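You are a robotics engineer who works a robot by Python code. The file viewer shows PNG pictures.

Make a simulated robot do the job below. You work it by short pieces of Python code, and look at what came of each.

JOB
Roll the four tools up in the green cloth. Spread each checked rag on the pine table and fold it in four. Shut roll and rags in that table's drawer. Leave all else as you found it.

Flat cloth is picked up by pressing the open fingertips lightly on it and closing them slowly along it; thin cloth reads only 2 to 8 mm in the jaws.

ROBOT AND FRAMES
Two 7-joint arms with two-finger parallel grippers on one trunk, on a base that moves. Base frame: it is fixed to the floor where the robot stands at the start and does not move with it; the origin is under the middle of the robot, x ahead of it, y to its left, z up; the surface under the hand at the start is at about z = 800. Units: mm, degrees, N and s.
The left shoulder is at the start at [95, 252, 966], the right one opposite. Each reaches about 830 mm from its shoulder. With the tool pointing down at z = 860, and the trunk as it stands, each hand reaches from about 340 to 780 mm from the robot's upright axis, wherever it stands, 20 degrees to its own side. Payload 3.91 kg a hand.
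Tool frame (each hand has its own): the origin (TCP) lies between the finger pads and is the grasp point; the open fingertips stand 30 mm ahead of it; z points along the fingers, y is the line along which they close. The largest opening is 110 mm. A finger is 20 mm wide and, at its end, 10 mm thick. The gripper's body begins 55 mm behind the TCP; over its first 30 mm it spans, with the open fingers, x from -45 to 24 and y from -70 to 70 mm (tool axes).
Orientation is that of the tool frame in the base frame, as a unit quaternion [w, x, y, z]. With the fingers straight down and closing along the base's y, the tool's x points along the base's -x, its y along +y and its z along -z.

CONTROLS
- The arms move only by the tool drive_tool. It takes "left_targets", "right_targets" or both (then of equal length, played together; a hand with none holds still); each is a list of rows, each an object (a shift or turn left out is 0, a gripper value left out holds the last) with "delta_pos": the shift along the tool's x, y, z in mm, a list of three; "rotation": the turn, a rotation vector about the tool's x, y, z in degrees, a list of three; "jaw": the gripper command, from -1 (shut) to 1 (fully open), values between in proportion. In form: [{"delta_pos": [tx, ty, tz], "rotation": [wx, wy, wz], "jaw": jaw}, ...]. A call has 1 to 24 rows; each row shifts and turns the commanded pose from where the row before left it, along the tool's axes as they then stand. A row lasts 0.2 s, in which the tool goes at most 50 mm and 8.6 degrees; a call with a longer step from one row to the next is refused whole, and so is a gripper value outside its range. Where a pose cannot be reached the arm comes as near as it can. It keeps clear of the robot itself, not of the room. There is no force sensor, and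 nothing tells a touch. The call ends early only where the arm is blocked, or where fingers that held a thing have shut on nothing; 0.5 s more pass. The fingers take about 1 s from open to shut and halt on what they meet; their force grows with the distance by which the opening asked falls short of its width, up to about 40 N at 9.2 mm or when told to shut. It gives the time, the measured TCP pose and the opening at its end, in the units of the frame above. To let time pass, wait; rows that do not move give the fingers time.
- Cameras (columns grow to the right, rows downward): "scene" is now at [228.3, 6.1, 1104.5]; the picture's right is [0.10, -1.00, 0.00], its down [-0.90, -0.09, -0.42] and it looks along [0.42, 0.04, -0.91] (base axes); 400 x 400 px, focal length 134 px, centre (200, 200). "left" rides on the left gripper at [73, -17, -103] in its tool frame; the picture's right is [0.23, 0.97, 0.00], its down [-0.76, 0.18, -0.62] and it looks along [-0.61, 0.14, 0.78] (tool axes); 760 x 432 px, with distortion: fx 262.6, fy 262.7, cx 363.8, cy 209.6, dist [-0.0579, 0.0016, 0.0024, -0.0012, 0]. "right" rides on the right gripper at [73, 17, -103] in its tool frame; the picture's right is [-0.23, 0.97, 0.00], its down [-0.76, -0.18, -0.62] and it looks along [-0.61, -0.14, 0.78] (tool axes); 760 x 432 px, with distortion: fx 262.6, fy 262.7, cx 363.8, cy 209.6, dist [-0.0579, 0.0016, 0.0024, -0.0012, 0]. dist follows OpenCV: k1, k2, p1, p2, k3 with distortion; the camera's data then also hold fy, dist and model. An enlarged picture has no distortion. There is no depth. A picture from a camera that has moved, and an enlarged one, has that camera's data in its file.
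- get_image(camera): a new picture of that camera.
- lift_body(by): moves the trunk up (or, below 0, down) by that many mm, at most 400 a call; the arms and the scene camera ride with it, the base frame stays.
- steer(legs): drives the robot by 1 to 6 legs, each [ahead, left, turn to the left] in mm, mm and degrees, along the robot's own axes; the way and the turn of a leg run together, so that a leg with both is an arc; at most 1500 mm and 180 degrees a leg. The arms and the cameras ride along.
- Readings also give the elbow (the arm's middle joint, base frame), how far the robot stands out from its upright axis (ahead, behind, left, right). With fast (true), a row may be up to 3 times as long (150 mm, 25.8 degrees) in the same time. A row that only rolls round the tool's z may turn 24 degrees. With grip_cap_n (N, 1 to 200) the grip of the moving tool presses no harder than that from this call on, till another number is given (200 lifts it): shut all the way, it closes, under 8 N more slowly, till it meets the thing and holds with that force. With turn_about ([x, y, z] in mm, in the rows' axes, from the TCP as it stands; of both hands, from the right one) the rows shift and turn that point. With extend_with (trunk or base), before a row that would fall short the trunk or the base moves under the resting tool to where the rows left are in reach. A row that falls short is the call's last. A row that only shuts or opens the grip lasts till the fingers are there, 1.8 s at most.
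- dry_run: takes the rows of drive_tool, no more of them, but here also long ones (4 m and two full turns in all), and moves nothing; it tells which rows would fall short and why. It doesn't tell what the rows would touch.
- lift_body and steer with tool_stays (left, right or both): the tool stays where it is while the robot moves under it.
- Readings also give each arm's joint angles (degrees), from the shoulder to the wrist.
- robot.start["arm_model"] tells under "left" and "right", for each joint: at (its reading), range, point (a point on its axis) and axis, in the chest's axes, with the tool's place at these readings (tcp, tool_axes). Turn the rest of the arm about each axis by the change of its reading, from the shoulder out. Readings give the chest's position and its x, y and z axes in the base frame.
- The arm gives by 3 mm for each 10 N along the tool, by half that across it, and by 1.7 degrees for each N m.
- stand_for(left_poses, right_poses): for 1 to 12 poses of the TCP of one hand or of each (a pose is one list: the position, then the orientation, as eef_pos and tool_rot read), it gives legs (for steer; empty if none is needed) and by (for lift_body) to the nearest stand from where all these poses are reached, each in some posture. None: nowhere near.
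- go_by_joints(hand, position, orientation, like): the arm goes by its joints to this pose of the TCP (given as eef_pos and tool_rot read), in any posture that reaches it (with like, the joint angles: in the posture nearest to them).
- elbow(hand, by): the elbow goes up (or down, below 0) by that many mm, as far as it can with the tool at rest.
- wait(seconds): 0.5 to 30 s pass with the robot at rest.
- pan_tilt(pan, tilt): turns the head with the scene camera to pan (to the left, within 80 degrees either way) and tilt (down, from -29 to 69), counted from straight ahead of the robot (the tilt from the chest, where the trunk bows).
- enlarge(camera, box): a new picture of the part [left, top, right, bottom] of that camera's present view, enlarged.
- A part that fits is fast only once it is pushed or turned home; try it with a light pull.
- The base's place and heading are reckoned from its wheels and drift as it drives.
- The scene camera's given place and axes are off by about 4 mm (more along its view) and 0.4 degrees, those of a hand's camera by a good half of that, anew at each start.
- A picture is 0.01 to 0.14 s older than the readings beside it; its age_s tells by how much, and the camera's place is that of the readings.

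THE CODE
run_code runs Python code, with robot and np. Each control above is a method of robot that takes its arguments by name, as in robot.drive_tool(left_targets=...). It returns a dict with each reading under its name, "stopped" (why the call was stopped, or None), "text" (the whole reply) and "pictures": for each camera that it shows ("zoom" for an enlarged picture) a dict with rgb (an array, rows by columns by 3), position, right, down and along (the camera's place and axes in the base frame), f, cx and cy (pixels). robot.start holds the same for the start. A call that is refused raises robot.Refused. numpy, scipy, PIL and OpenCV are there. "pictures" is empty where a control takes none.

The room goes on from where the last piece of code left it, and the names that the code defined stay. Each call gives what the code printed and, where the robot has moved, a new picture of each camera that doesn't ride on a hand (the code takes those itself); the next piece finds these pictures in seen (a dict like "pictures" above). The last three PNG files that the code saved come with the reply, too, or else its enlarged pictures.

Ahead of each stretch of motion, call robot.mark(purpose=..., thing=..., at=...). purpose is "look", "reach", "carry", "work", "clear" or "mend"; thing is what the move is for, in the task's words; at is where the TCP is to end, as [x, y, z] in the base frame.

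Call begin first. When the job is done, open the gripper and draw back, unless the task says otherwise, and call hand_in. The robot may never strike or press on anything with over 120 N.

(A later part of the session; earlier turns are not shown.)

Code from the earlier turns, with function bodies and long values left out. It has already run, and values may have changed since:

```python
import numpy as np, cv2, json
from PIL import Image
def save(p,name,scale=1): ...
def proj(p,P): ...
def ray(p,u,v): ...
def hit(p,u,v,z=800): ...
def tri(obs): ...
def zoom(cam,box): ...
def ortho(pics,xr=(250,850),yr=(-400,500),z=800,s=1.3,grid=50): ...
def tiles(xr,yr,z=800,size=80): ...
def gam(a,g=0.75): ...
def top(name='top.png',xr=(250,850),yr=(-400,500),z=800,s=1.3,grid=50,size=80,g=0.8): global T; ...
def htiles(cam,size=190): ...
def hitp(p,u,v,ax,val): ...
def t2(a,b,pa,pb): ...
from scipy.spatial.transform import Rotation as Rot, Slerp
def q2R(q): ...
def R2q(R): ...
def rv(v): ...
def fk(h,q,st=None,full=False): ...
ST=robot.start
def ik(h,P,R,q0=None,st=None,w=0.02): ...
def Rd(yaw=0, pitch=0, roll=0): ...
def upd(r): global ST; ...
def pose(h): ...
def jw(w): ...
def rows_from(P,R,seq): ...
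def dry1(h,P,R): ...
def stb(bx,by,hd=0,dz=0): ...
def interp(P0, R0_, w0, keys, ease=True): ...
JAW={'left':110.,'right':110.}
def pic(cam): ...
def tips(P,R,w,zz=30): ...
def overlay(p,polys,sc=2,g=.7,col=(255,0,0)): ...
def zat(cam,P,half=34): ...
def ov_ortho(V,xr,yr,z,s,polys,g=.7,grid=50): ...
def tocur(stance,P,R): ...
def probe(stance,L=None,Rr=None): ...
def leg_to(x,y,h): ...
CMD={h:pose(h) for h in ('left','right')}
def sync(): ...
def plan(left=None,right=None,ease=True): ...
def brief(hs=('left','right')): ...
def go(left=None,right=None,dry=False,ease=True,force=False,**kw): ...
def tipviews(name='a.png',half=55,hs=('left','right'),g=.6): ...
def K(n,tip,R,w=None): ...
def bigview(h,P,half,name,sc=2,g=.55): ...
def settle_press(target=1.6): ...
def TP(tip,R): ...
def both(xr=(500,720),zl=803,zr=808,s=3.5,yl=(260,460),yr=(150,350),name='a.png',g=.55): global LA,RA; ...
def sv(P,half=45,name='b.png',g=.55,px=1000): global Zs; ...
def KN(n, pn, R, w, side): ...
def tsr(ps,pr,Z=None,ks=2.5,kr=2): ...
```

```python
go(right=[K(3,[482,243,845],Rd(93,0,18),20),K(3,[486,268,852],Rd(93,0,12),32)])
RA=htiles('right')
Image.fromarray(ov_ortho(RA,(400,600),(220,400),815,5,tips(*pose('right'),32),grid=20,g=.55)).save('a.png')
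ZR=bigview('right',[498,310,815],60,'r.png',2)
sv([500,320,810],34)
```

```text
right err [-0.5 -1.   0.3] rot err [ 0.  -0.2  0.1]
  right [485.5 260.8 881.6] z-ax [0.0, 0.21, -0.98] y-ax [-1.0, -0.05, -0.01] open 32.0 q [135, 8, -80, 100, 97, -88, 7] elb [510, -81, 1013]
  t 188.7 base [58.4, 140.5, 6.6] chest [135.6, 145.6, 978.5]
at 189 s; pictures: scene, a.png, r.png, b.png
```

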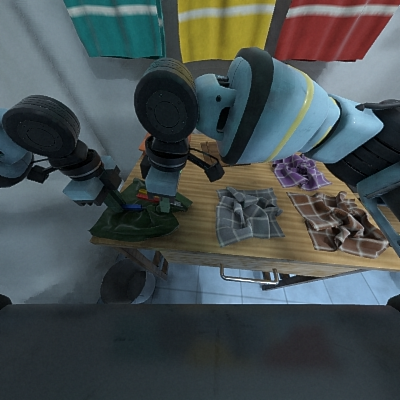

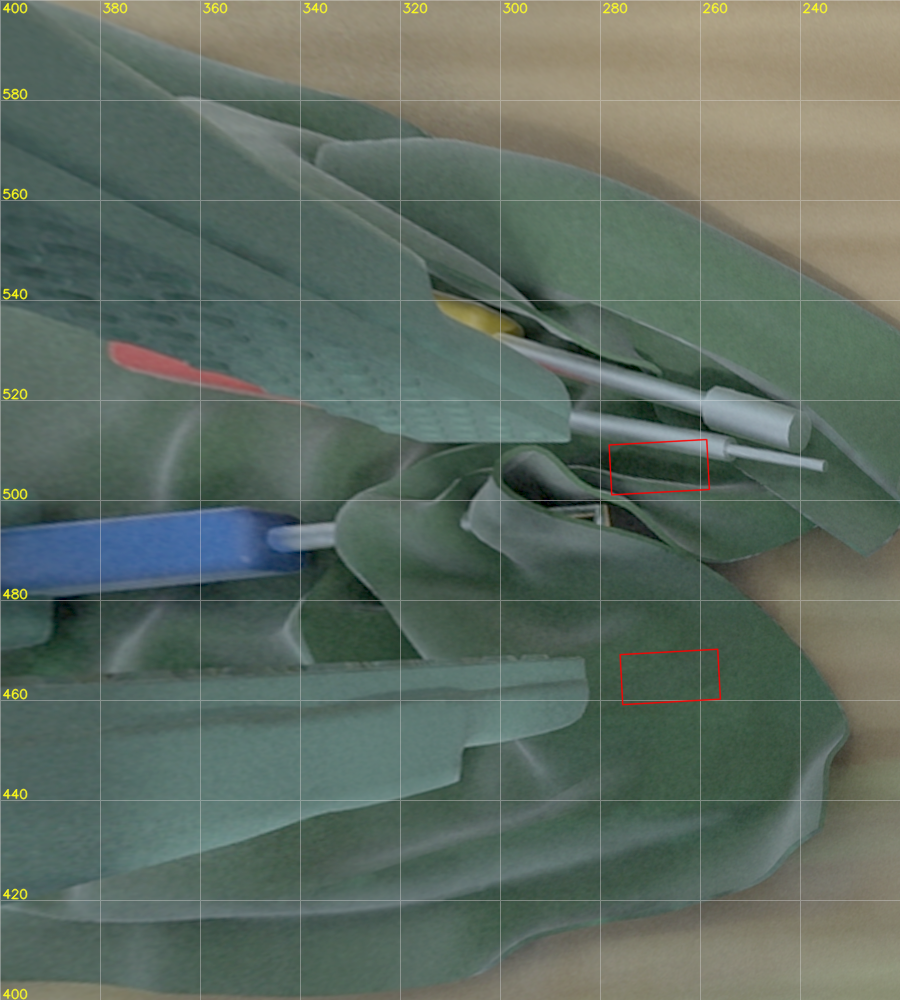

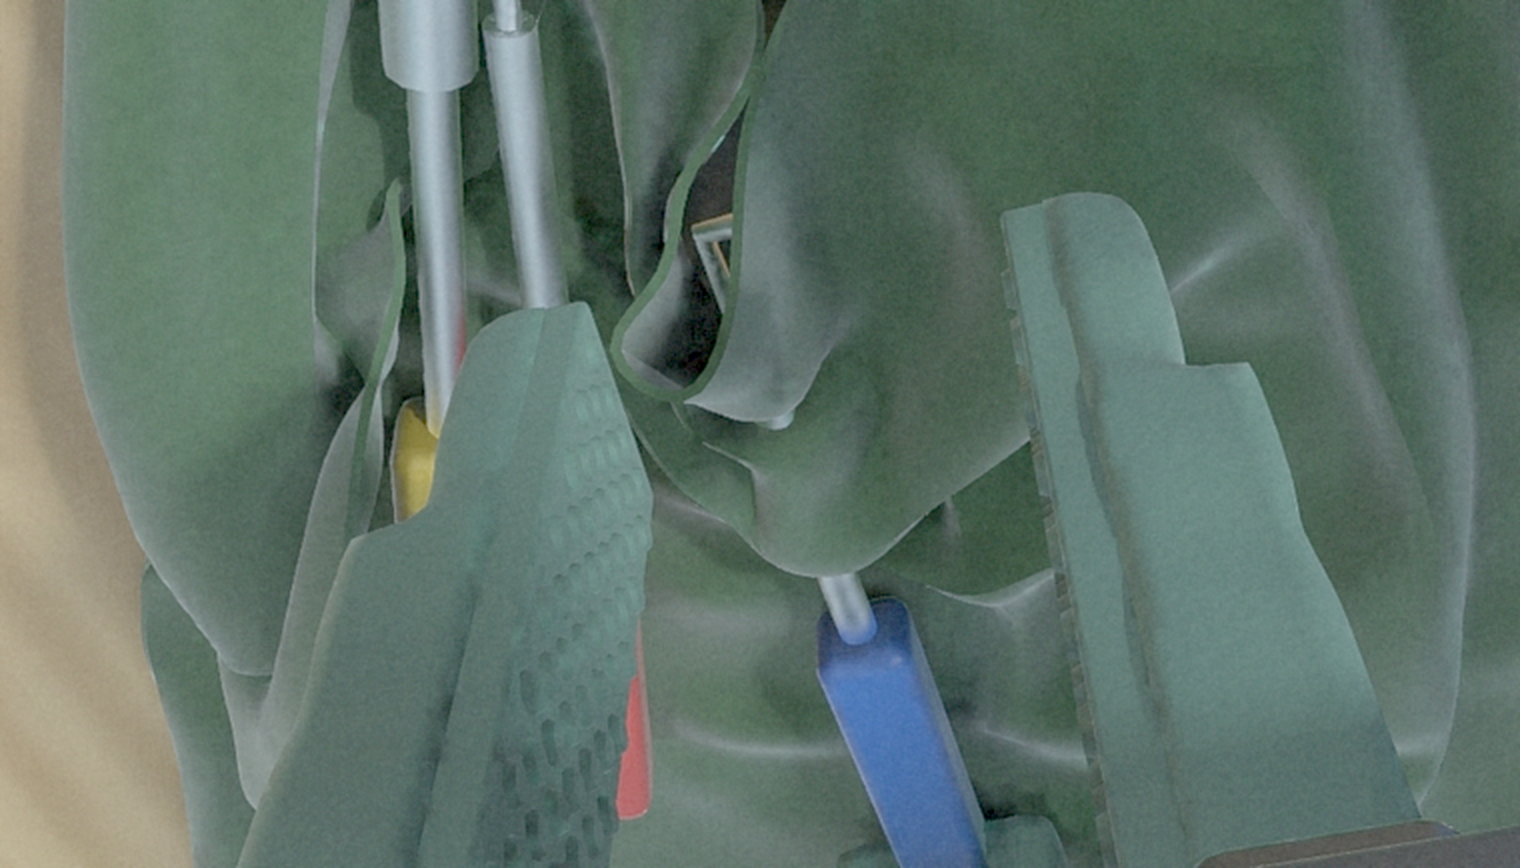

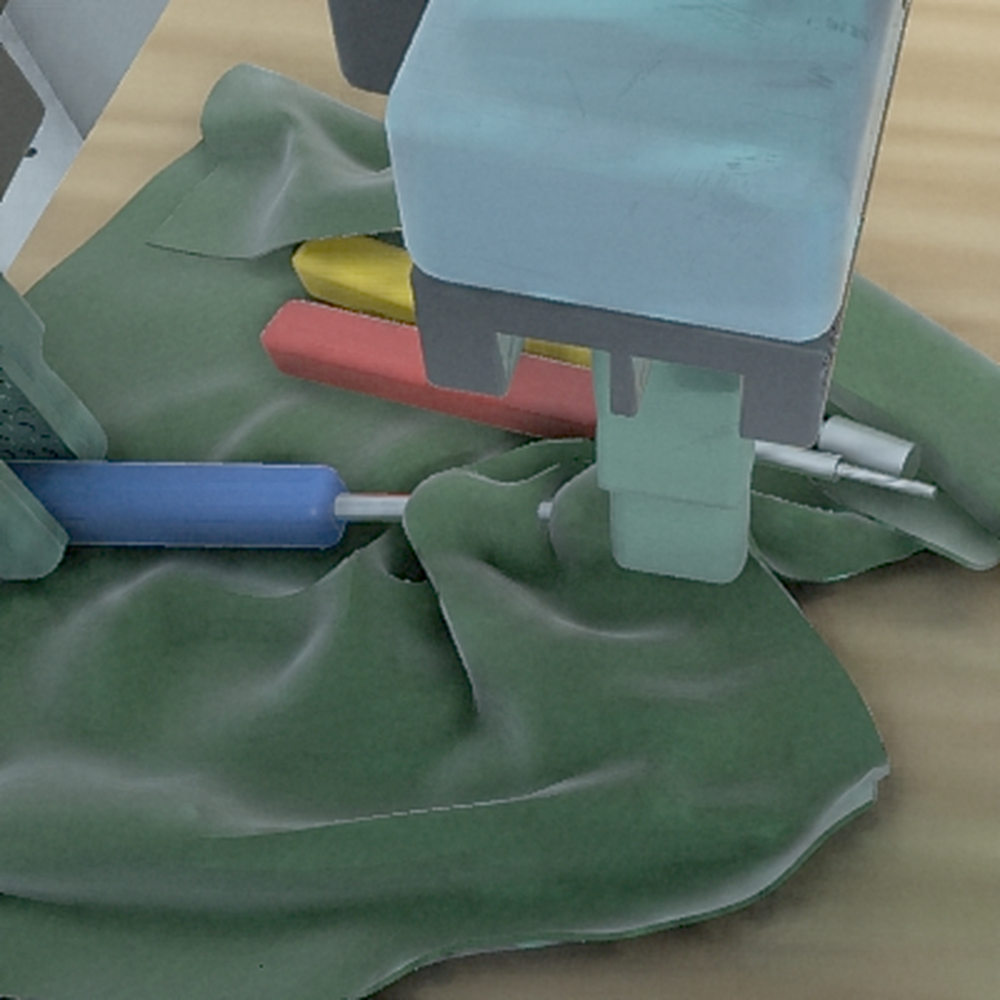

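```python
go(right=[K(3,[464,270,828],Rd(93,0,3),36),K(3,[464,271,802.5],Rd(93,0,0),36),K(6,[466,271,802.5],Rd(93,0,0),0)],grip_cap_n=200)
bigview('right',[470,280,810],70,'r0.png',1)
go(left=[K(5,[470,413,808],Rd(-86,0,-3))],right=[K(5,[478,255,816],Rd(93,0,0))],grip_cap_n=200)
bigview('right',[478,280,815],70,'r.png',2)
sv([480,320,810],40)
```

```text
right err [-0.6 -0.6  1.1] rot err [ 0.3 -0.4  0.1]
  right [465.4 270.4 833.6] z-ax [0.01, 0.0, -1.0] y-ax [-1.0, -0.05, -0.01] open 7.5 q [134, 0, -86, 96, 96, -93, 10] elb [505, -36, 1005]
  t 202.1 base [58.4, 140.5, 6.6] chest [135.4, 145.8, 978.5]
  left err [-0.2 -0.8  0.5] rot err [0.2 0.1 0.1]
  right err [-0.5  0.3  0.4] rot err [ 0.3 -0.3  0.1]
  left [469.8 413.8 838.5] z-ax [-0.0, -0.05, -1.0] y-ax [1.0, 0.07, -0.01] open 11.6 q [136, 56, -88, 124, 100, -92, -24] elb [300, 679, 999]
  right [477.5 255.3 846.4] z-ax [0.01, 0.01, -1.0] y-ax [-1.0, -0.05, -0.01] open 2.0 q [135, 3, -85, 97, 97, -94, 8] elb [507, -52, 1010]
  t 204.4 base [58.4, 140.5, 6.6] chest [135.6, 145.8, 978.5]
at 204 s; pictures: scene, r0.png, r.png, b.png
```

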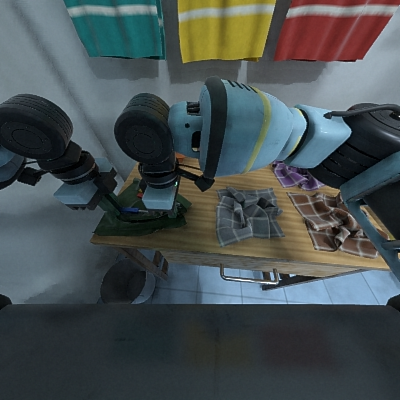

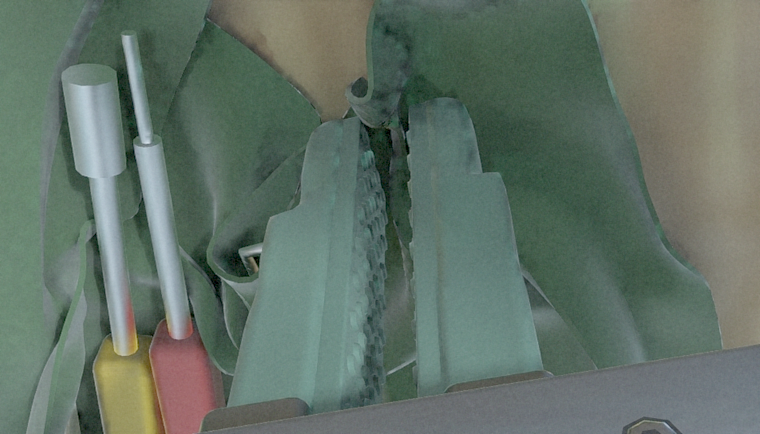

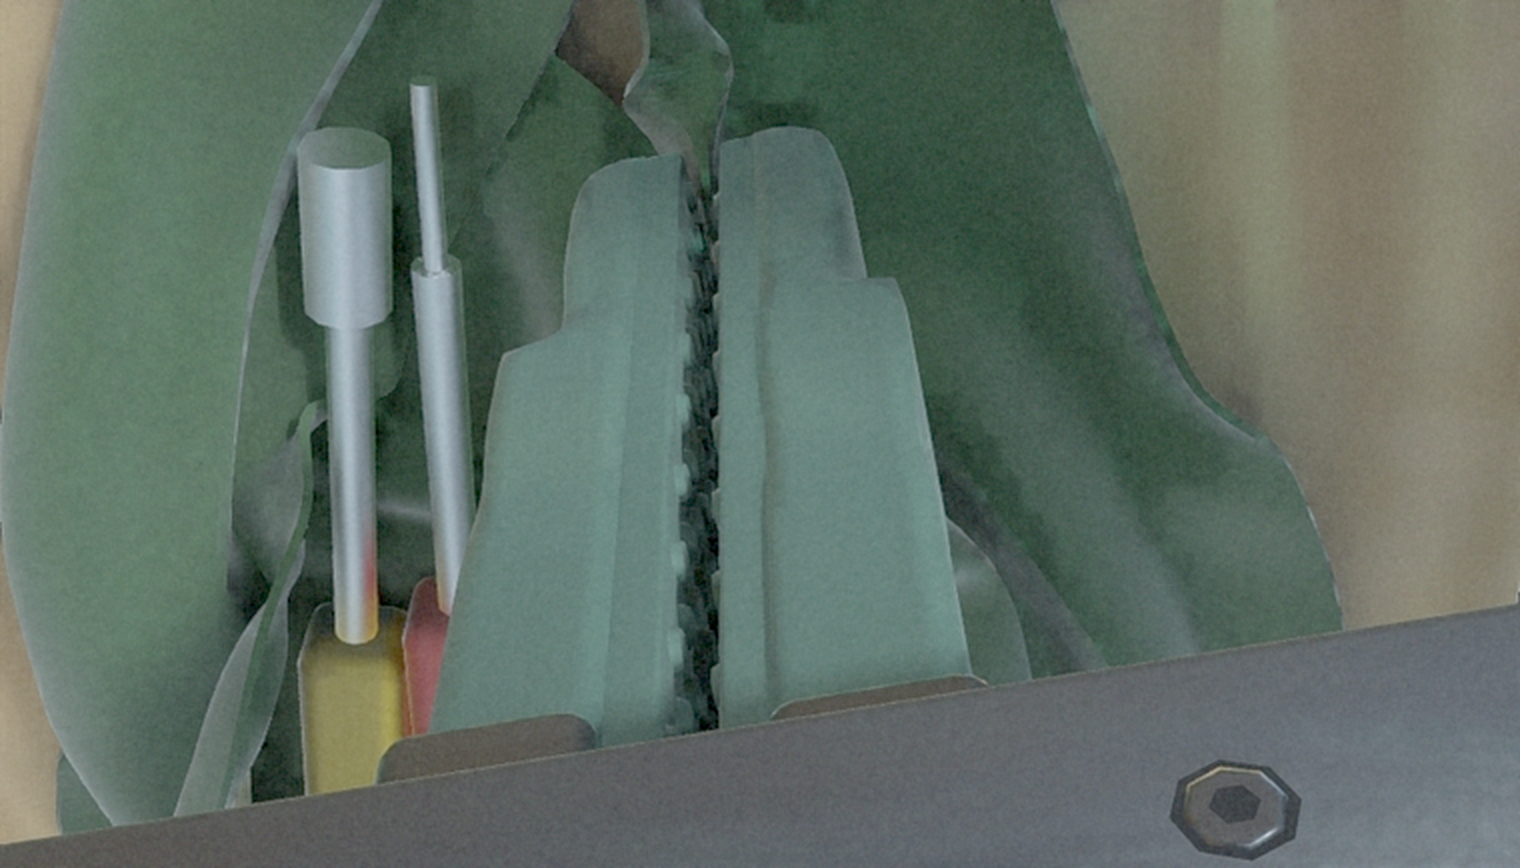

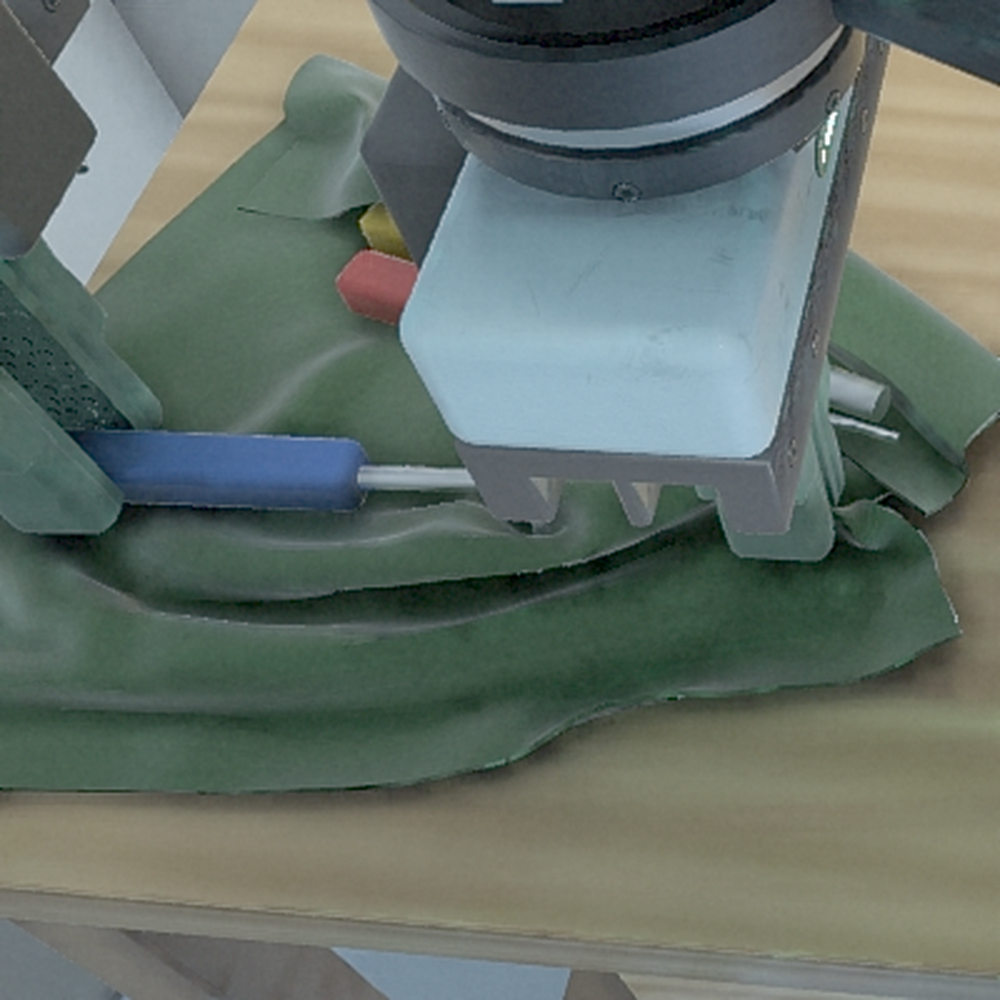

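```python
go(right=[K(8,[481,203,814],Rd(93,0,5))])
sv([480,310,810],48)
bigview('left',[475,330,812],70,'l.png',2)
```

```text
right err [-1.   4.9  1.1] rot err [ 1.1 -0.1  0.4]
  right [480.  205.3 845. ] z-ax [0.0, 0.11, -0.99] y-ax [-1.0, -0.06, -0.01] open 2.0 q [133, 14, -84, 109, 96, -90, 8] elb [511, -120, 1000]
  t 206.5 base [58.4, 140.5, 6.6] chest [135.6, 145.8, 978.3]
at 208 s; pictures: scene, b.png, l.png
```

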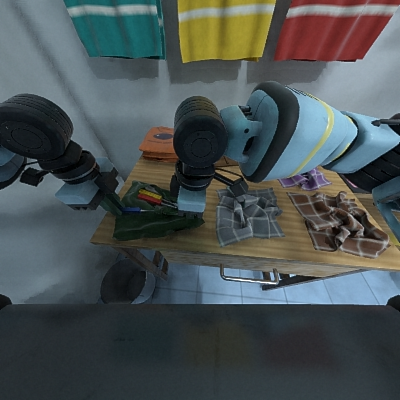

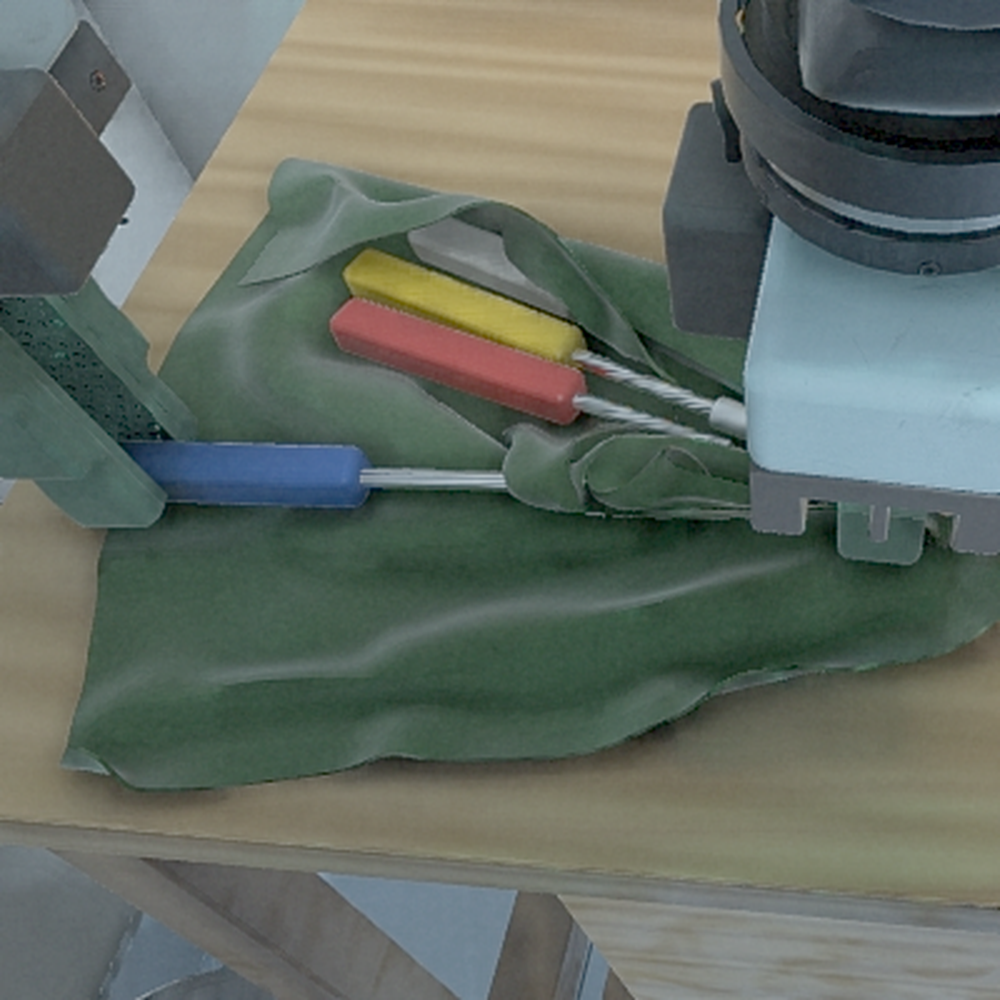

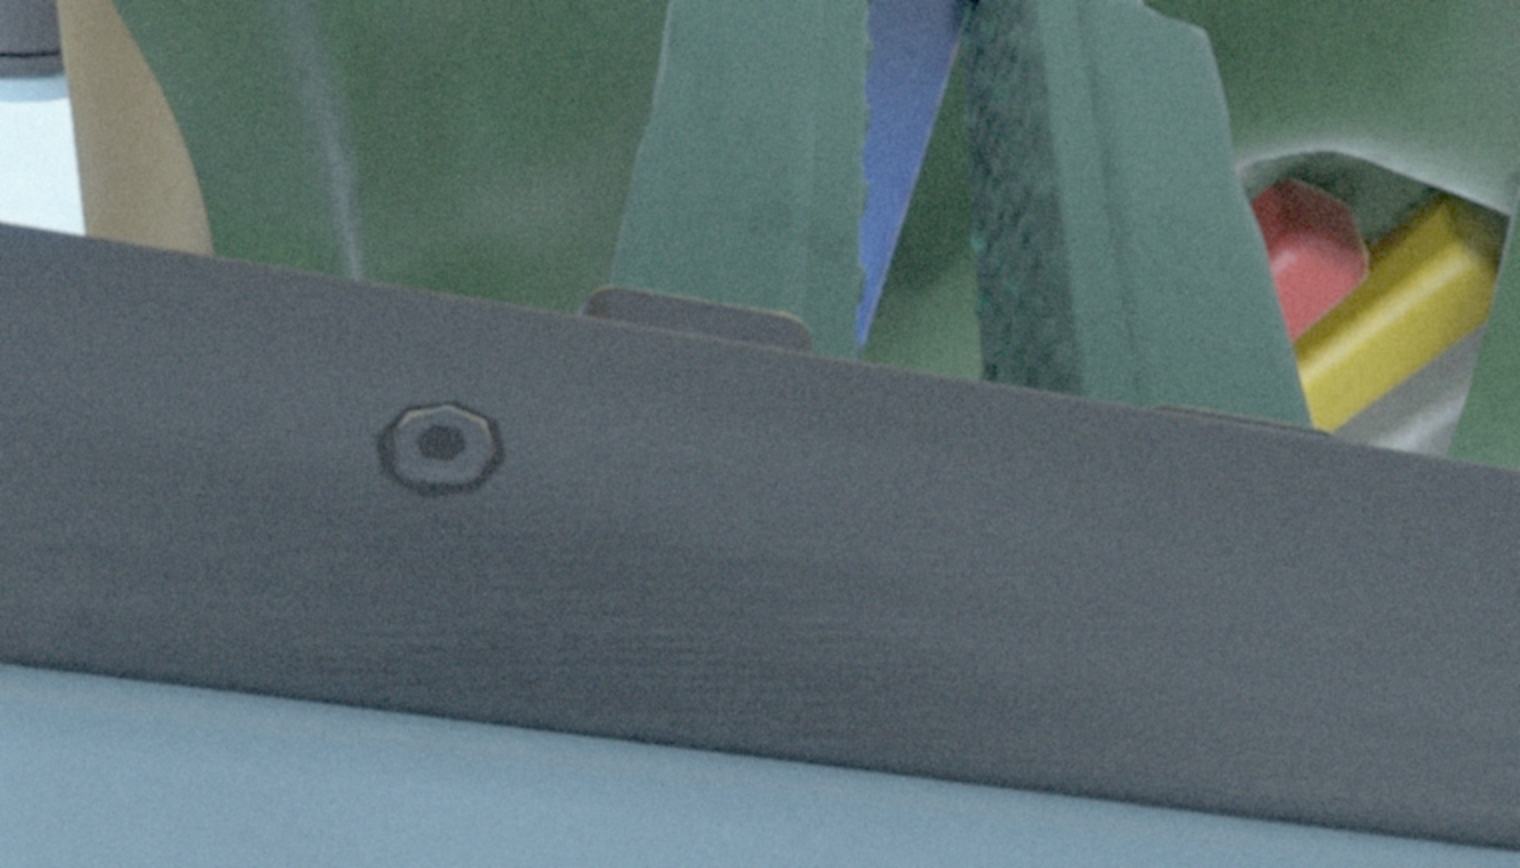

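```python
bigview('right',[482,275,815],45,'r.png',2)
sv([485,285,812],18)
```

```text
at 213 s; pictures: r.png, b.png
```

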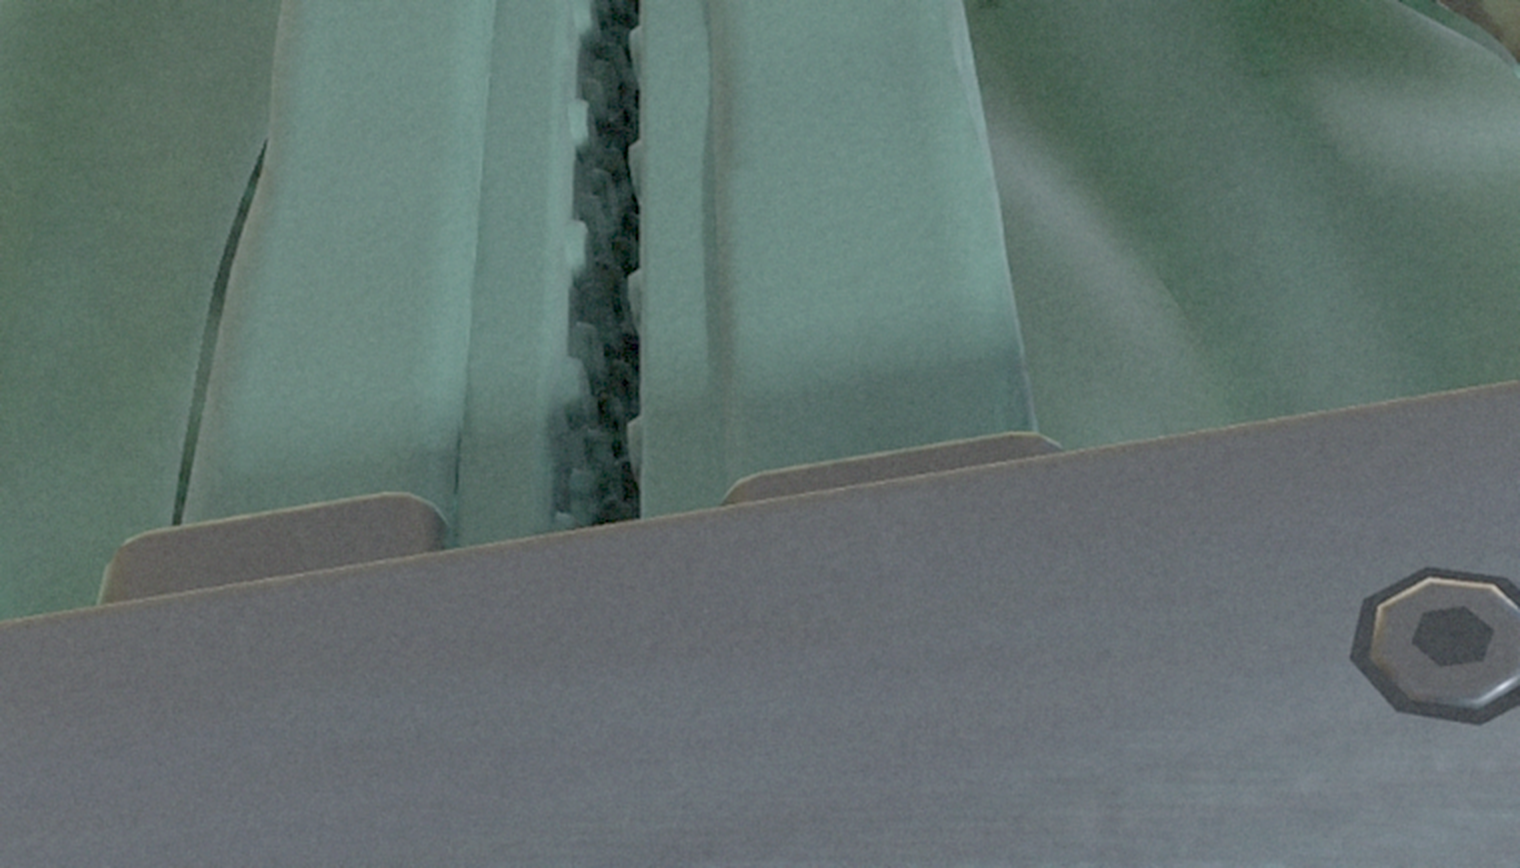

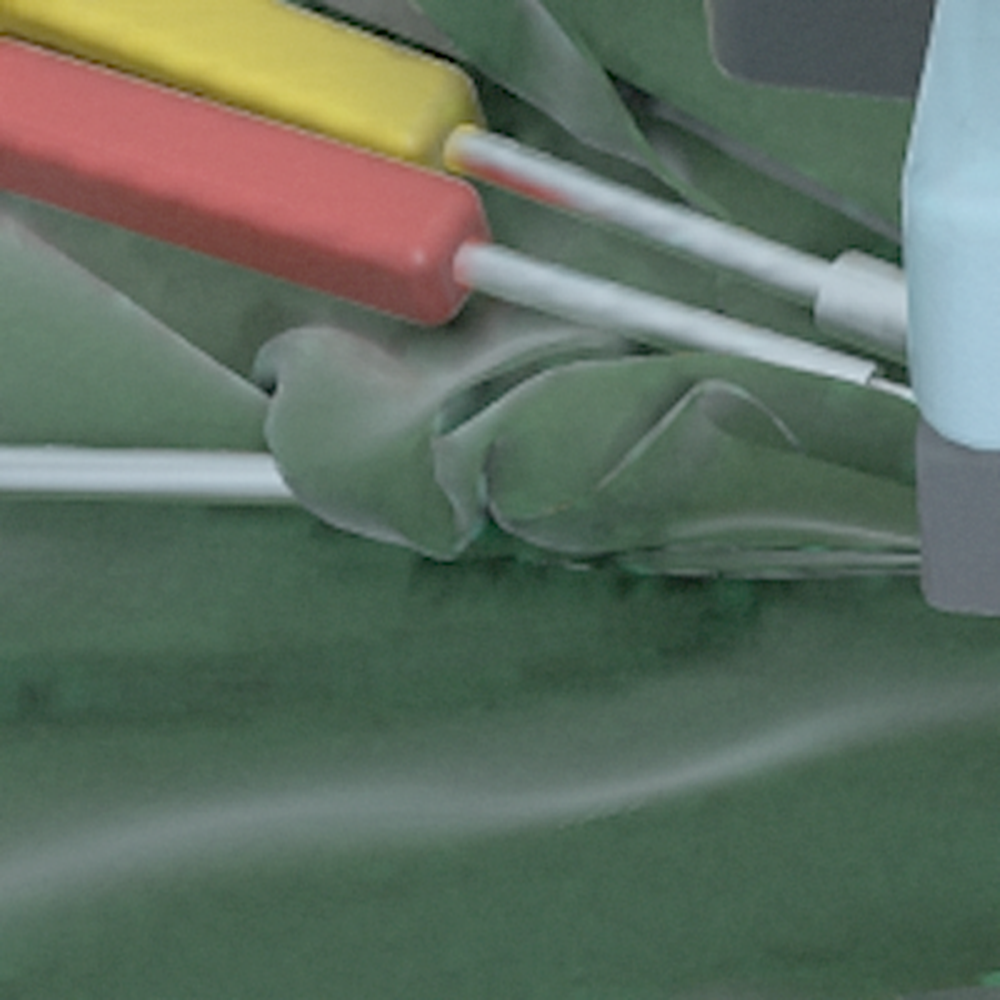

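```python
go(right=[K(3,[453,213,814],Rd(93,0,5)),K(3,[428,230,814],Rd(93,0,5)),K(3,[412,254,814],Rd(93,0,5))])
bigview('right',[470,285,812],65,'r.png',2)
sv([480,310,810],48)
```

```text
right err [ 0.5 -0.1  0.1] rot err [-0.1 -0.2  0.1]
  right [412.5 251.3 844. ] z-ax [0.0, 0.08, -1.0] y-ax [-1.0, -0.05, -0.01] open 2.0 q [134, 4, -84, 110, 96, -89, 20] elb [507, -58, 1010]
  t 218.7 base [58.4, 140.5, 6.6] chest [135.1, 145.9, 980.0]
at 221 s; pictures: scene, r.png, b.png
```

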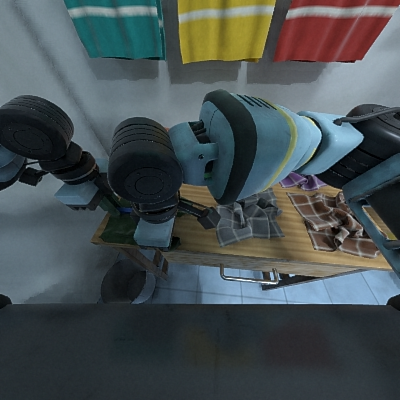

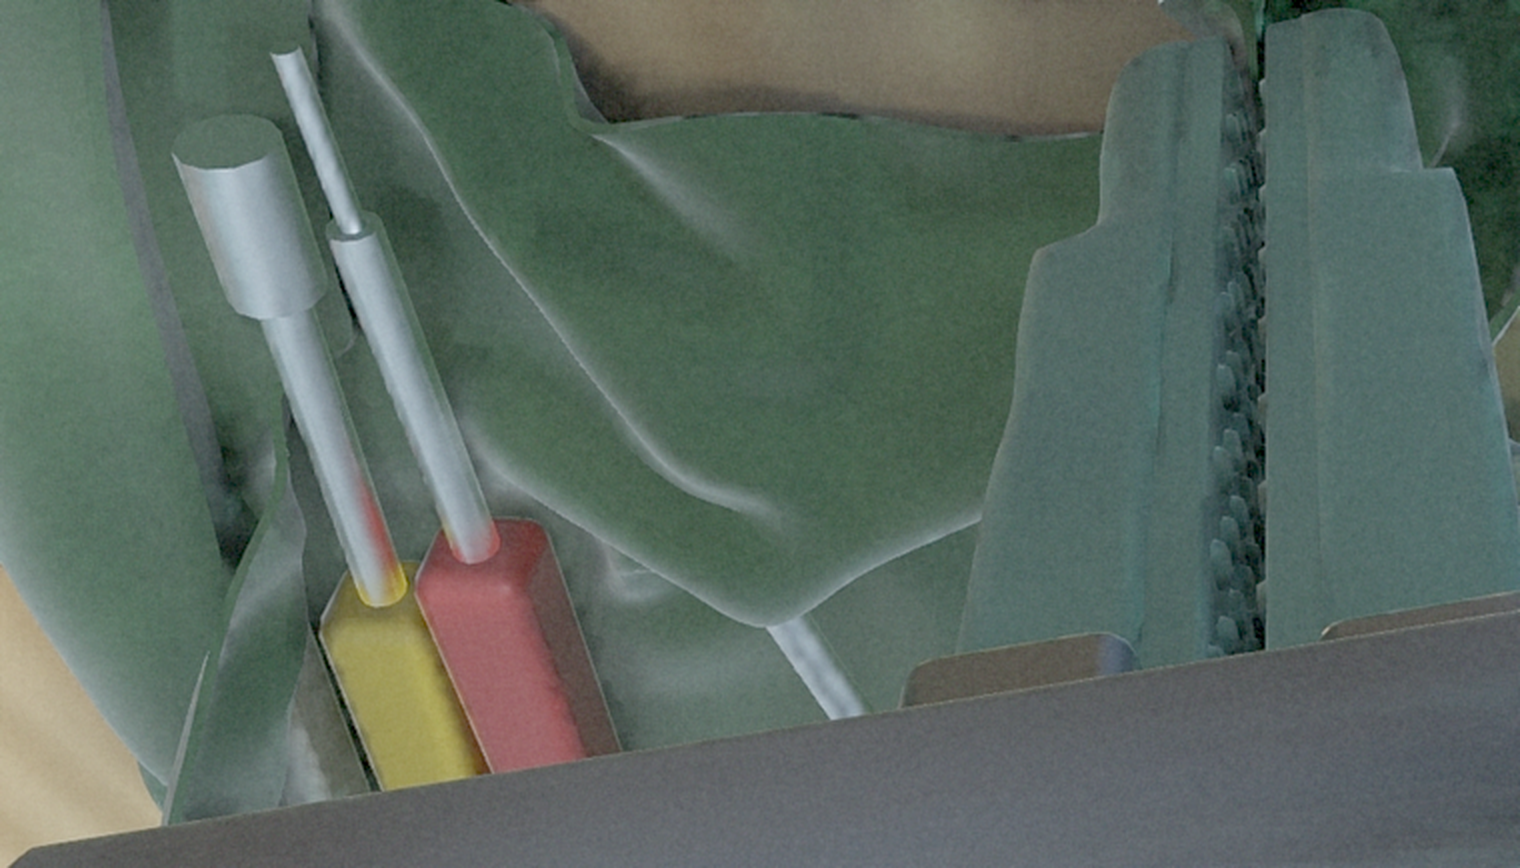

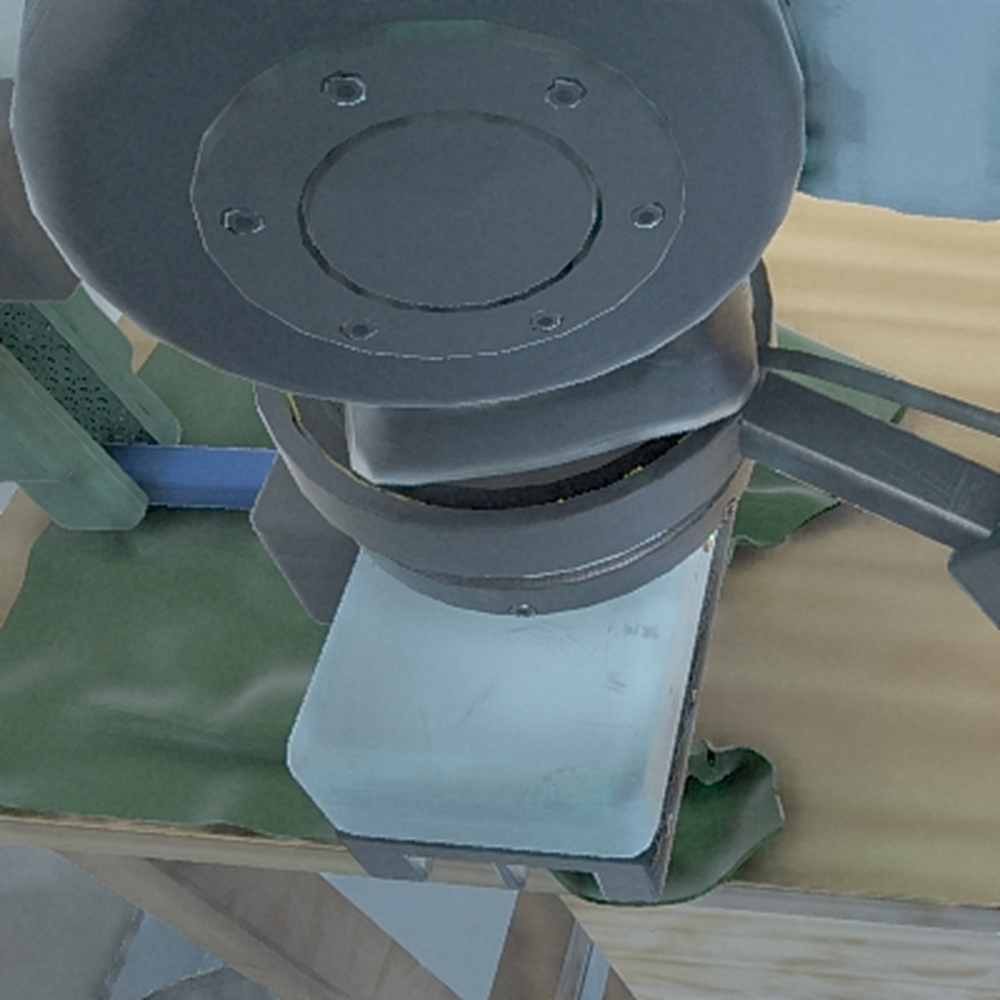

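```python
go(right=[K(5,[432,200,814],Rd(93,0,5))])
go(right=[K(4,[400,226,814],Rd(93,0,5))])
bigview('right',[468,280,812],75,'r.png',2)
```

```text
right err [-0.2 -0.4  0.1] rot err [-0.  -0.1  0.2]
  right [431.8 197.  844. ] z-ax [0.0, 0.09, -1.0] y-ax [-1.0, -0.06, -0.01] open 2.0 q [133, 14, -83, 117, 97, -90, 17] elb [511, -116, 1004]
  t 225.5 base [58.4, 140.5, 6.6] chest [135.1, 145.9, 980.0]
  right err [-0.3 -0.4  0.3] rot err [-0.1 -0.1  0.2]
  right [399.7 223.  844.2] z-ax [0.0, 0.09, -1.0] y-ax [-1.0, -0.05, -0.01] open 2.0 q [135, 8, -84, 117, 97, -89, 23] elb [510, -81, 1011]
  t 226.9 base [58.4, 140.5, 6.6] chest [135.3, 145.8, 978.8]
at 227 s; pictures: scene, r.png
```

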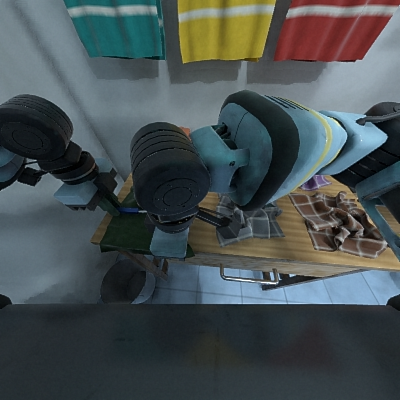

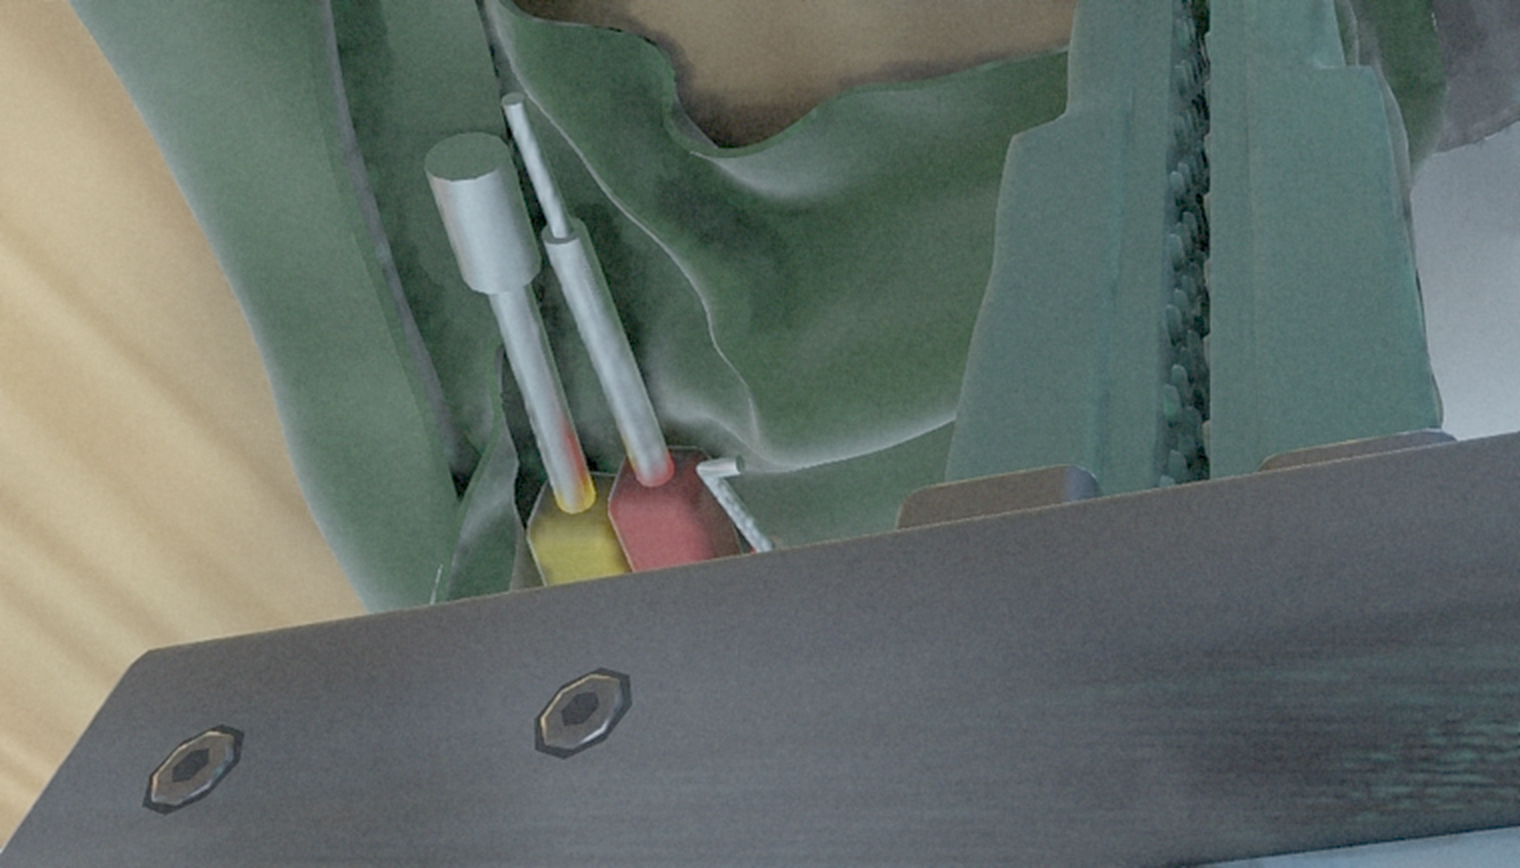

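```python
robot.mark(purpose='mend',thing='set the blue tool aside',at=[660,165,832])
go(left=[K(4,[472,415,850],Rd(-86,0,-3))],right=[K(4,[440,205,812],Rd(93,0,5))])
JAW['right']=2
go(right=[K(1,[440,205,813],Rd(93,0,5),22),K(3,[442,198,870],Rd(93,0,5),30),K(7,[470,-20,900],Rd(93,0,0),30)])
T=top('a.png',xr=(370,760),yr=(0,470),z=802,s=2.4,grid=20,g=.6)
sv([500,310,810],55)
```

```text
left err [-0.7 -0.5  0.8] rot err [0.2 0.1 0.1]
  right err [ 0.4 -0.2  0.4] rot err [-0.  -0.1  0.2]
  left [471.3 416.1 880.8] z-ax [-0.0, -0.05, -1.0] y-ax [1.0, 0.07, -0.01] open 11.6 q [140, 55, -85, 122, 106, -97, -24] elb [301, 677, 1015]
  right [440.4 202.2 842.3] z-ax [0.0, 0.09, -1.0] y-ax [-1.0, -0.06, -0.01] open 2.0 q [133, 13, -84, 115, 97, -90, 16] elb [511, -113, 1003]
  t 228.1 base [58.4, 140.5, 6.6] chest [135.2, 145.8, 978.8]
  right err [-0.3 -0.2  0.6] rot err [ 0.2 -0.1  0.2]
  right [469.7 -20.2 930.6] z-ax [0.0, 0.0, -1.0] y-ax [-1.0, -0.06, -0.0] open 29.9 q [143, 50, -76, 127, 114, -104, -6] elb [429, -314, 1034]
  t 230.7 base [58.4, 140.5, 6.6] chest [135.3, 145.7, 978.5]
at 231 s; pictures: scene, a.png, b.png
```

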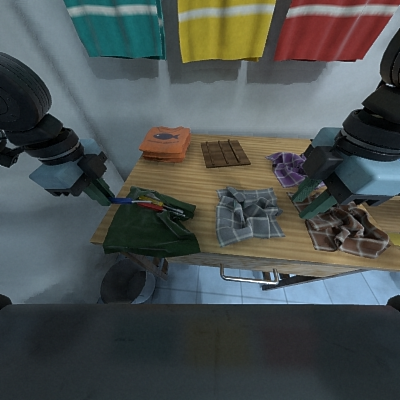

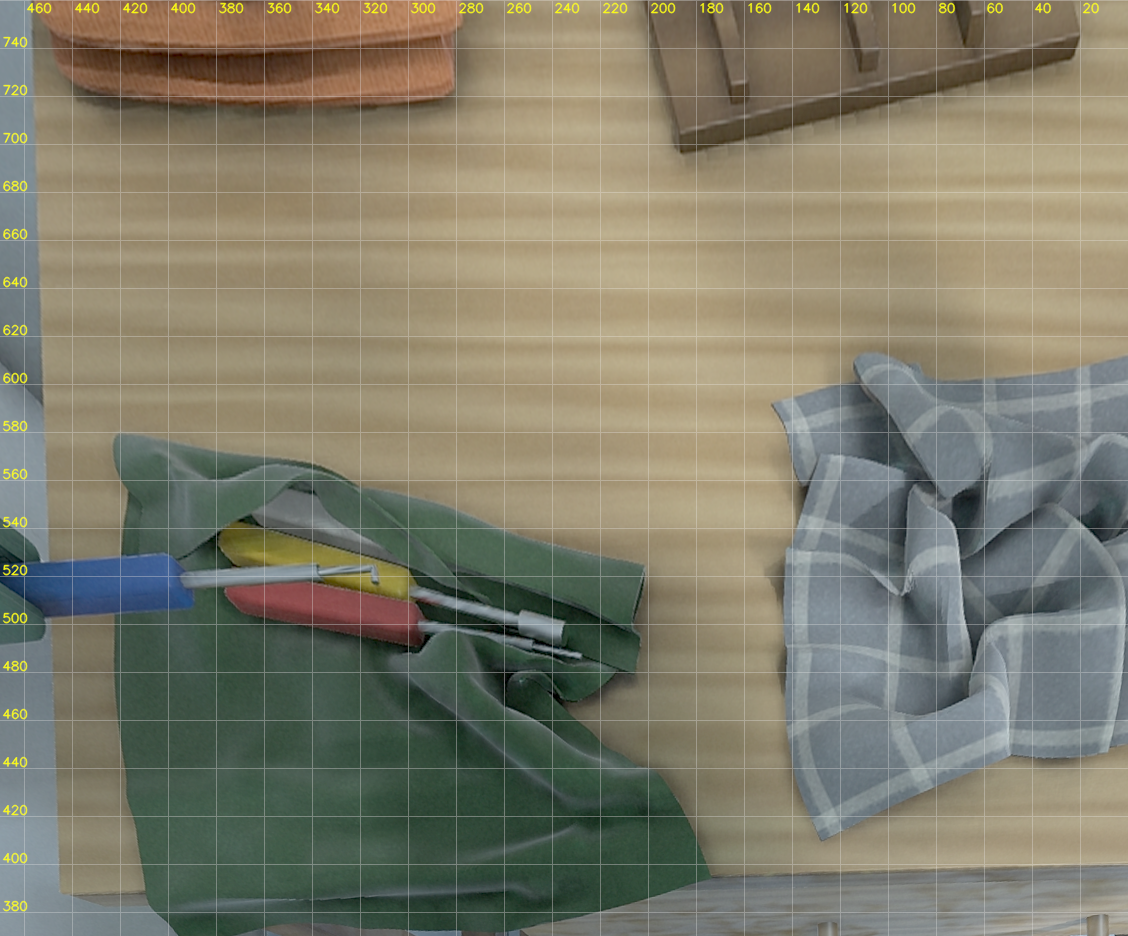

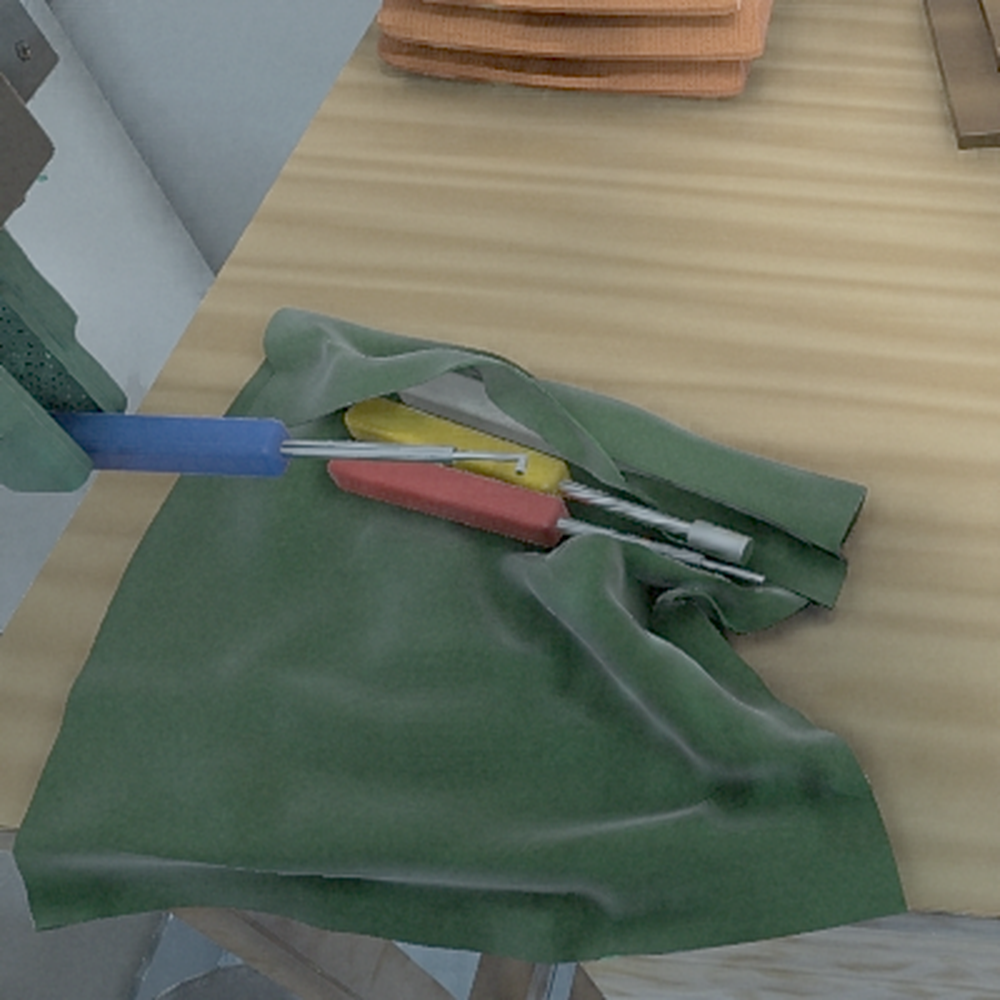

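```python
go(left=[K(4,[530,345,875],Rd(-86,0,-3)),K(6,[652,160,862],Rd(-85,0,-3)),K(4,[655,148,801.3],Rd(-85,0,-3))])
JAW['left']=12
go(left=[K(1,[655,148,801.3],Rd(-85,0,-3),28),K(3,[653,152,855],Rd(-85,0,-3),28),K(8,[520,395,860],Rd(-89,0),0)],
   right=[(5,None,None,20),K(7,[480,205,862],Rd(85,0),0)])
both(xr=(420,620),zl=806,zr=812,yl=(270,470),yr=(160,360),s=4)
```

```text
left err [-0.6 -0.2  0. ] rot err [ 0.  -0.2  0.1]
  left [654.4 149.4 831.3] z-ax [0.0, -0.05, -1.0] y-ax [1.0, 0.09, -0.0] open 11.6 q [134, -2, -91, 60, 98, -90, -30] elb [455, 394, 1005]
  t 233.8 base [58.4, 140.5, 6.6] chest [135.4, 145.9, 979.4]
left_targets 12 rows, max step 50.2 0.6
Traceback (most recent call last):
  File "code72", line 3, in <module>
    go(left=[K(1,[655,148,801.3],Rd(-85,0,-3),28),K(3,[653,152,855],Rd(-85,0,-3),28),K(8,[520,395,860],Rd(-89,0),0)],
    ~~^^^^^^^^^^^^^^^^^^^^^^^^^^^^^^^^^^^^^^^^^^^^^^^^^^^^^^^^^^^^^^^^^^^^^^^^^^^^^^^^^^^^^^^^^^^^^^^^^^^^^^^^^^^^^^^
  File "code28", line 27, in go
    r=upd(robot.drive_tool(**a,**kw))
          ~~~~~~~~~~~~~~~~^^^^^^^^^^
Refused: row 8 steps farther than a row can; nothing moved
at 234 s; pictures: scene
```

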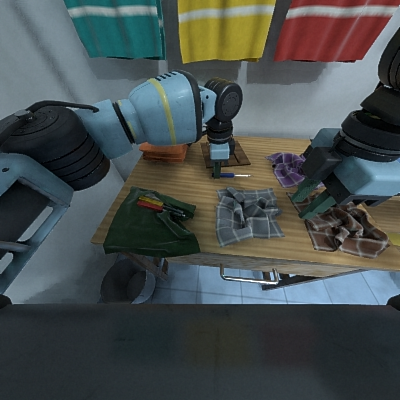

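```python
def go(left=None,right=None,dry=False,ease=True,force=False,quiet=False,**kw):
    for sc in (1,1.15,1.3,1.5,1.75,2,2.5,3):
        f=lambda k: None if k is None else [(int(round(x[0]*sc)),)+tuple(x[1:]) for x in k]
        a,seqs=plan(f(left),f(right),ease)
        rows=[r for v in a.values() for r in v]
        mp=max(np.linalg.norm(r['delta_pos']) for r in rows)
        mt=max([np.linalg.norm(r['rotation'])/(8.5 if np.linalg.norm(r['rotation'][:2])>1e-2 or np.linalg.norm(r['delta_pos'])>1e-2 else 23.5) for r in rows])
        if mp<=49.5 and mt<=1: break
    n=len(next(iter(a.values())))
    if sc>1: print('  stretched',sc,'rows',n)
    chunks=[(i,min(i+24,n)) for i in range(0,n,24)]
    for i,j in chunks:
        b={k:v[i:j] for k,v in a.items()}
        d=robot.dry_run(**b)['text']
        if dry or 'every row is in reach' not in d: print('DRY:',n,'rows',d)
        if dry: return
        if 'every row is in reach' not in d and not force: raise RuntimeError('not in reach')
        r=upd(robot.drive_tool(**b,**kw))
        for h,s in seqs.items():
            JAW[h]=s[j-1][2]; CMD[h]=(s[j-1][0].copy(),s[j-1][1].copy())
        if r['stopped']: break
    for h,s in seqs.items():
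        print(' ',h,'err',pose(h)[0]-CMD[h][0],'rot err',np.degrees(Rot.from_matrix(pose(h)[1]@CMD[h][1].T).as_rotvec()))
    if not quiet: brief(tuple(seqs))
    if r['stopped']:
        print('STOPPED',r['stopped'])
        if 'now the measured' in r['stopped']: sync()
        if not force: raise RuntimeError('stopped')
    return r
go(left=[K(1,[655,148,801.3],Rd(-85,0,-3),28),K(3,[653,152,855],Rd(-85,0,-3),28),K(9,[520,395,860],Rd(-89,0),0)],
   right=[(6,None,None,20),K(8,[480,205,862],Rd(85,0),0)])
both(xr=(420,620),zl=806,zr=812,yl=(270,470),yr=(160,360),s=4)
```

```text
left err [-1.1 -0.2  0.2] rot err [ 0.1 -0.2  0.1]
  right err [0.4 0.3 0.7] rot err [-0.2  0.  -0.2]
  left [518.9 394.8 890.2] z-ax [0.0, 0.0, -1.0] y-ax [1.0, 0.02, 0.0] open 0.0 q [142, 46, -88, 111, 104, -98, -29] elb [341, 643, 1030]
  right [480.4 205.3 892.7] z-ax [-0.0, -0.0, -1.0] y-ax [-1.0, 0.09, -0.0] open 0.0 q [142, 11, -85, 103, 105, -95, 15] elb [503, -100, 1050]
  t 237.3 base [58.4, 140.4, 6.6] chest [135.4, 145.7, 978.5]
at 237 s; pictures: scene, a.png
```

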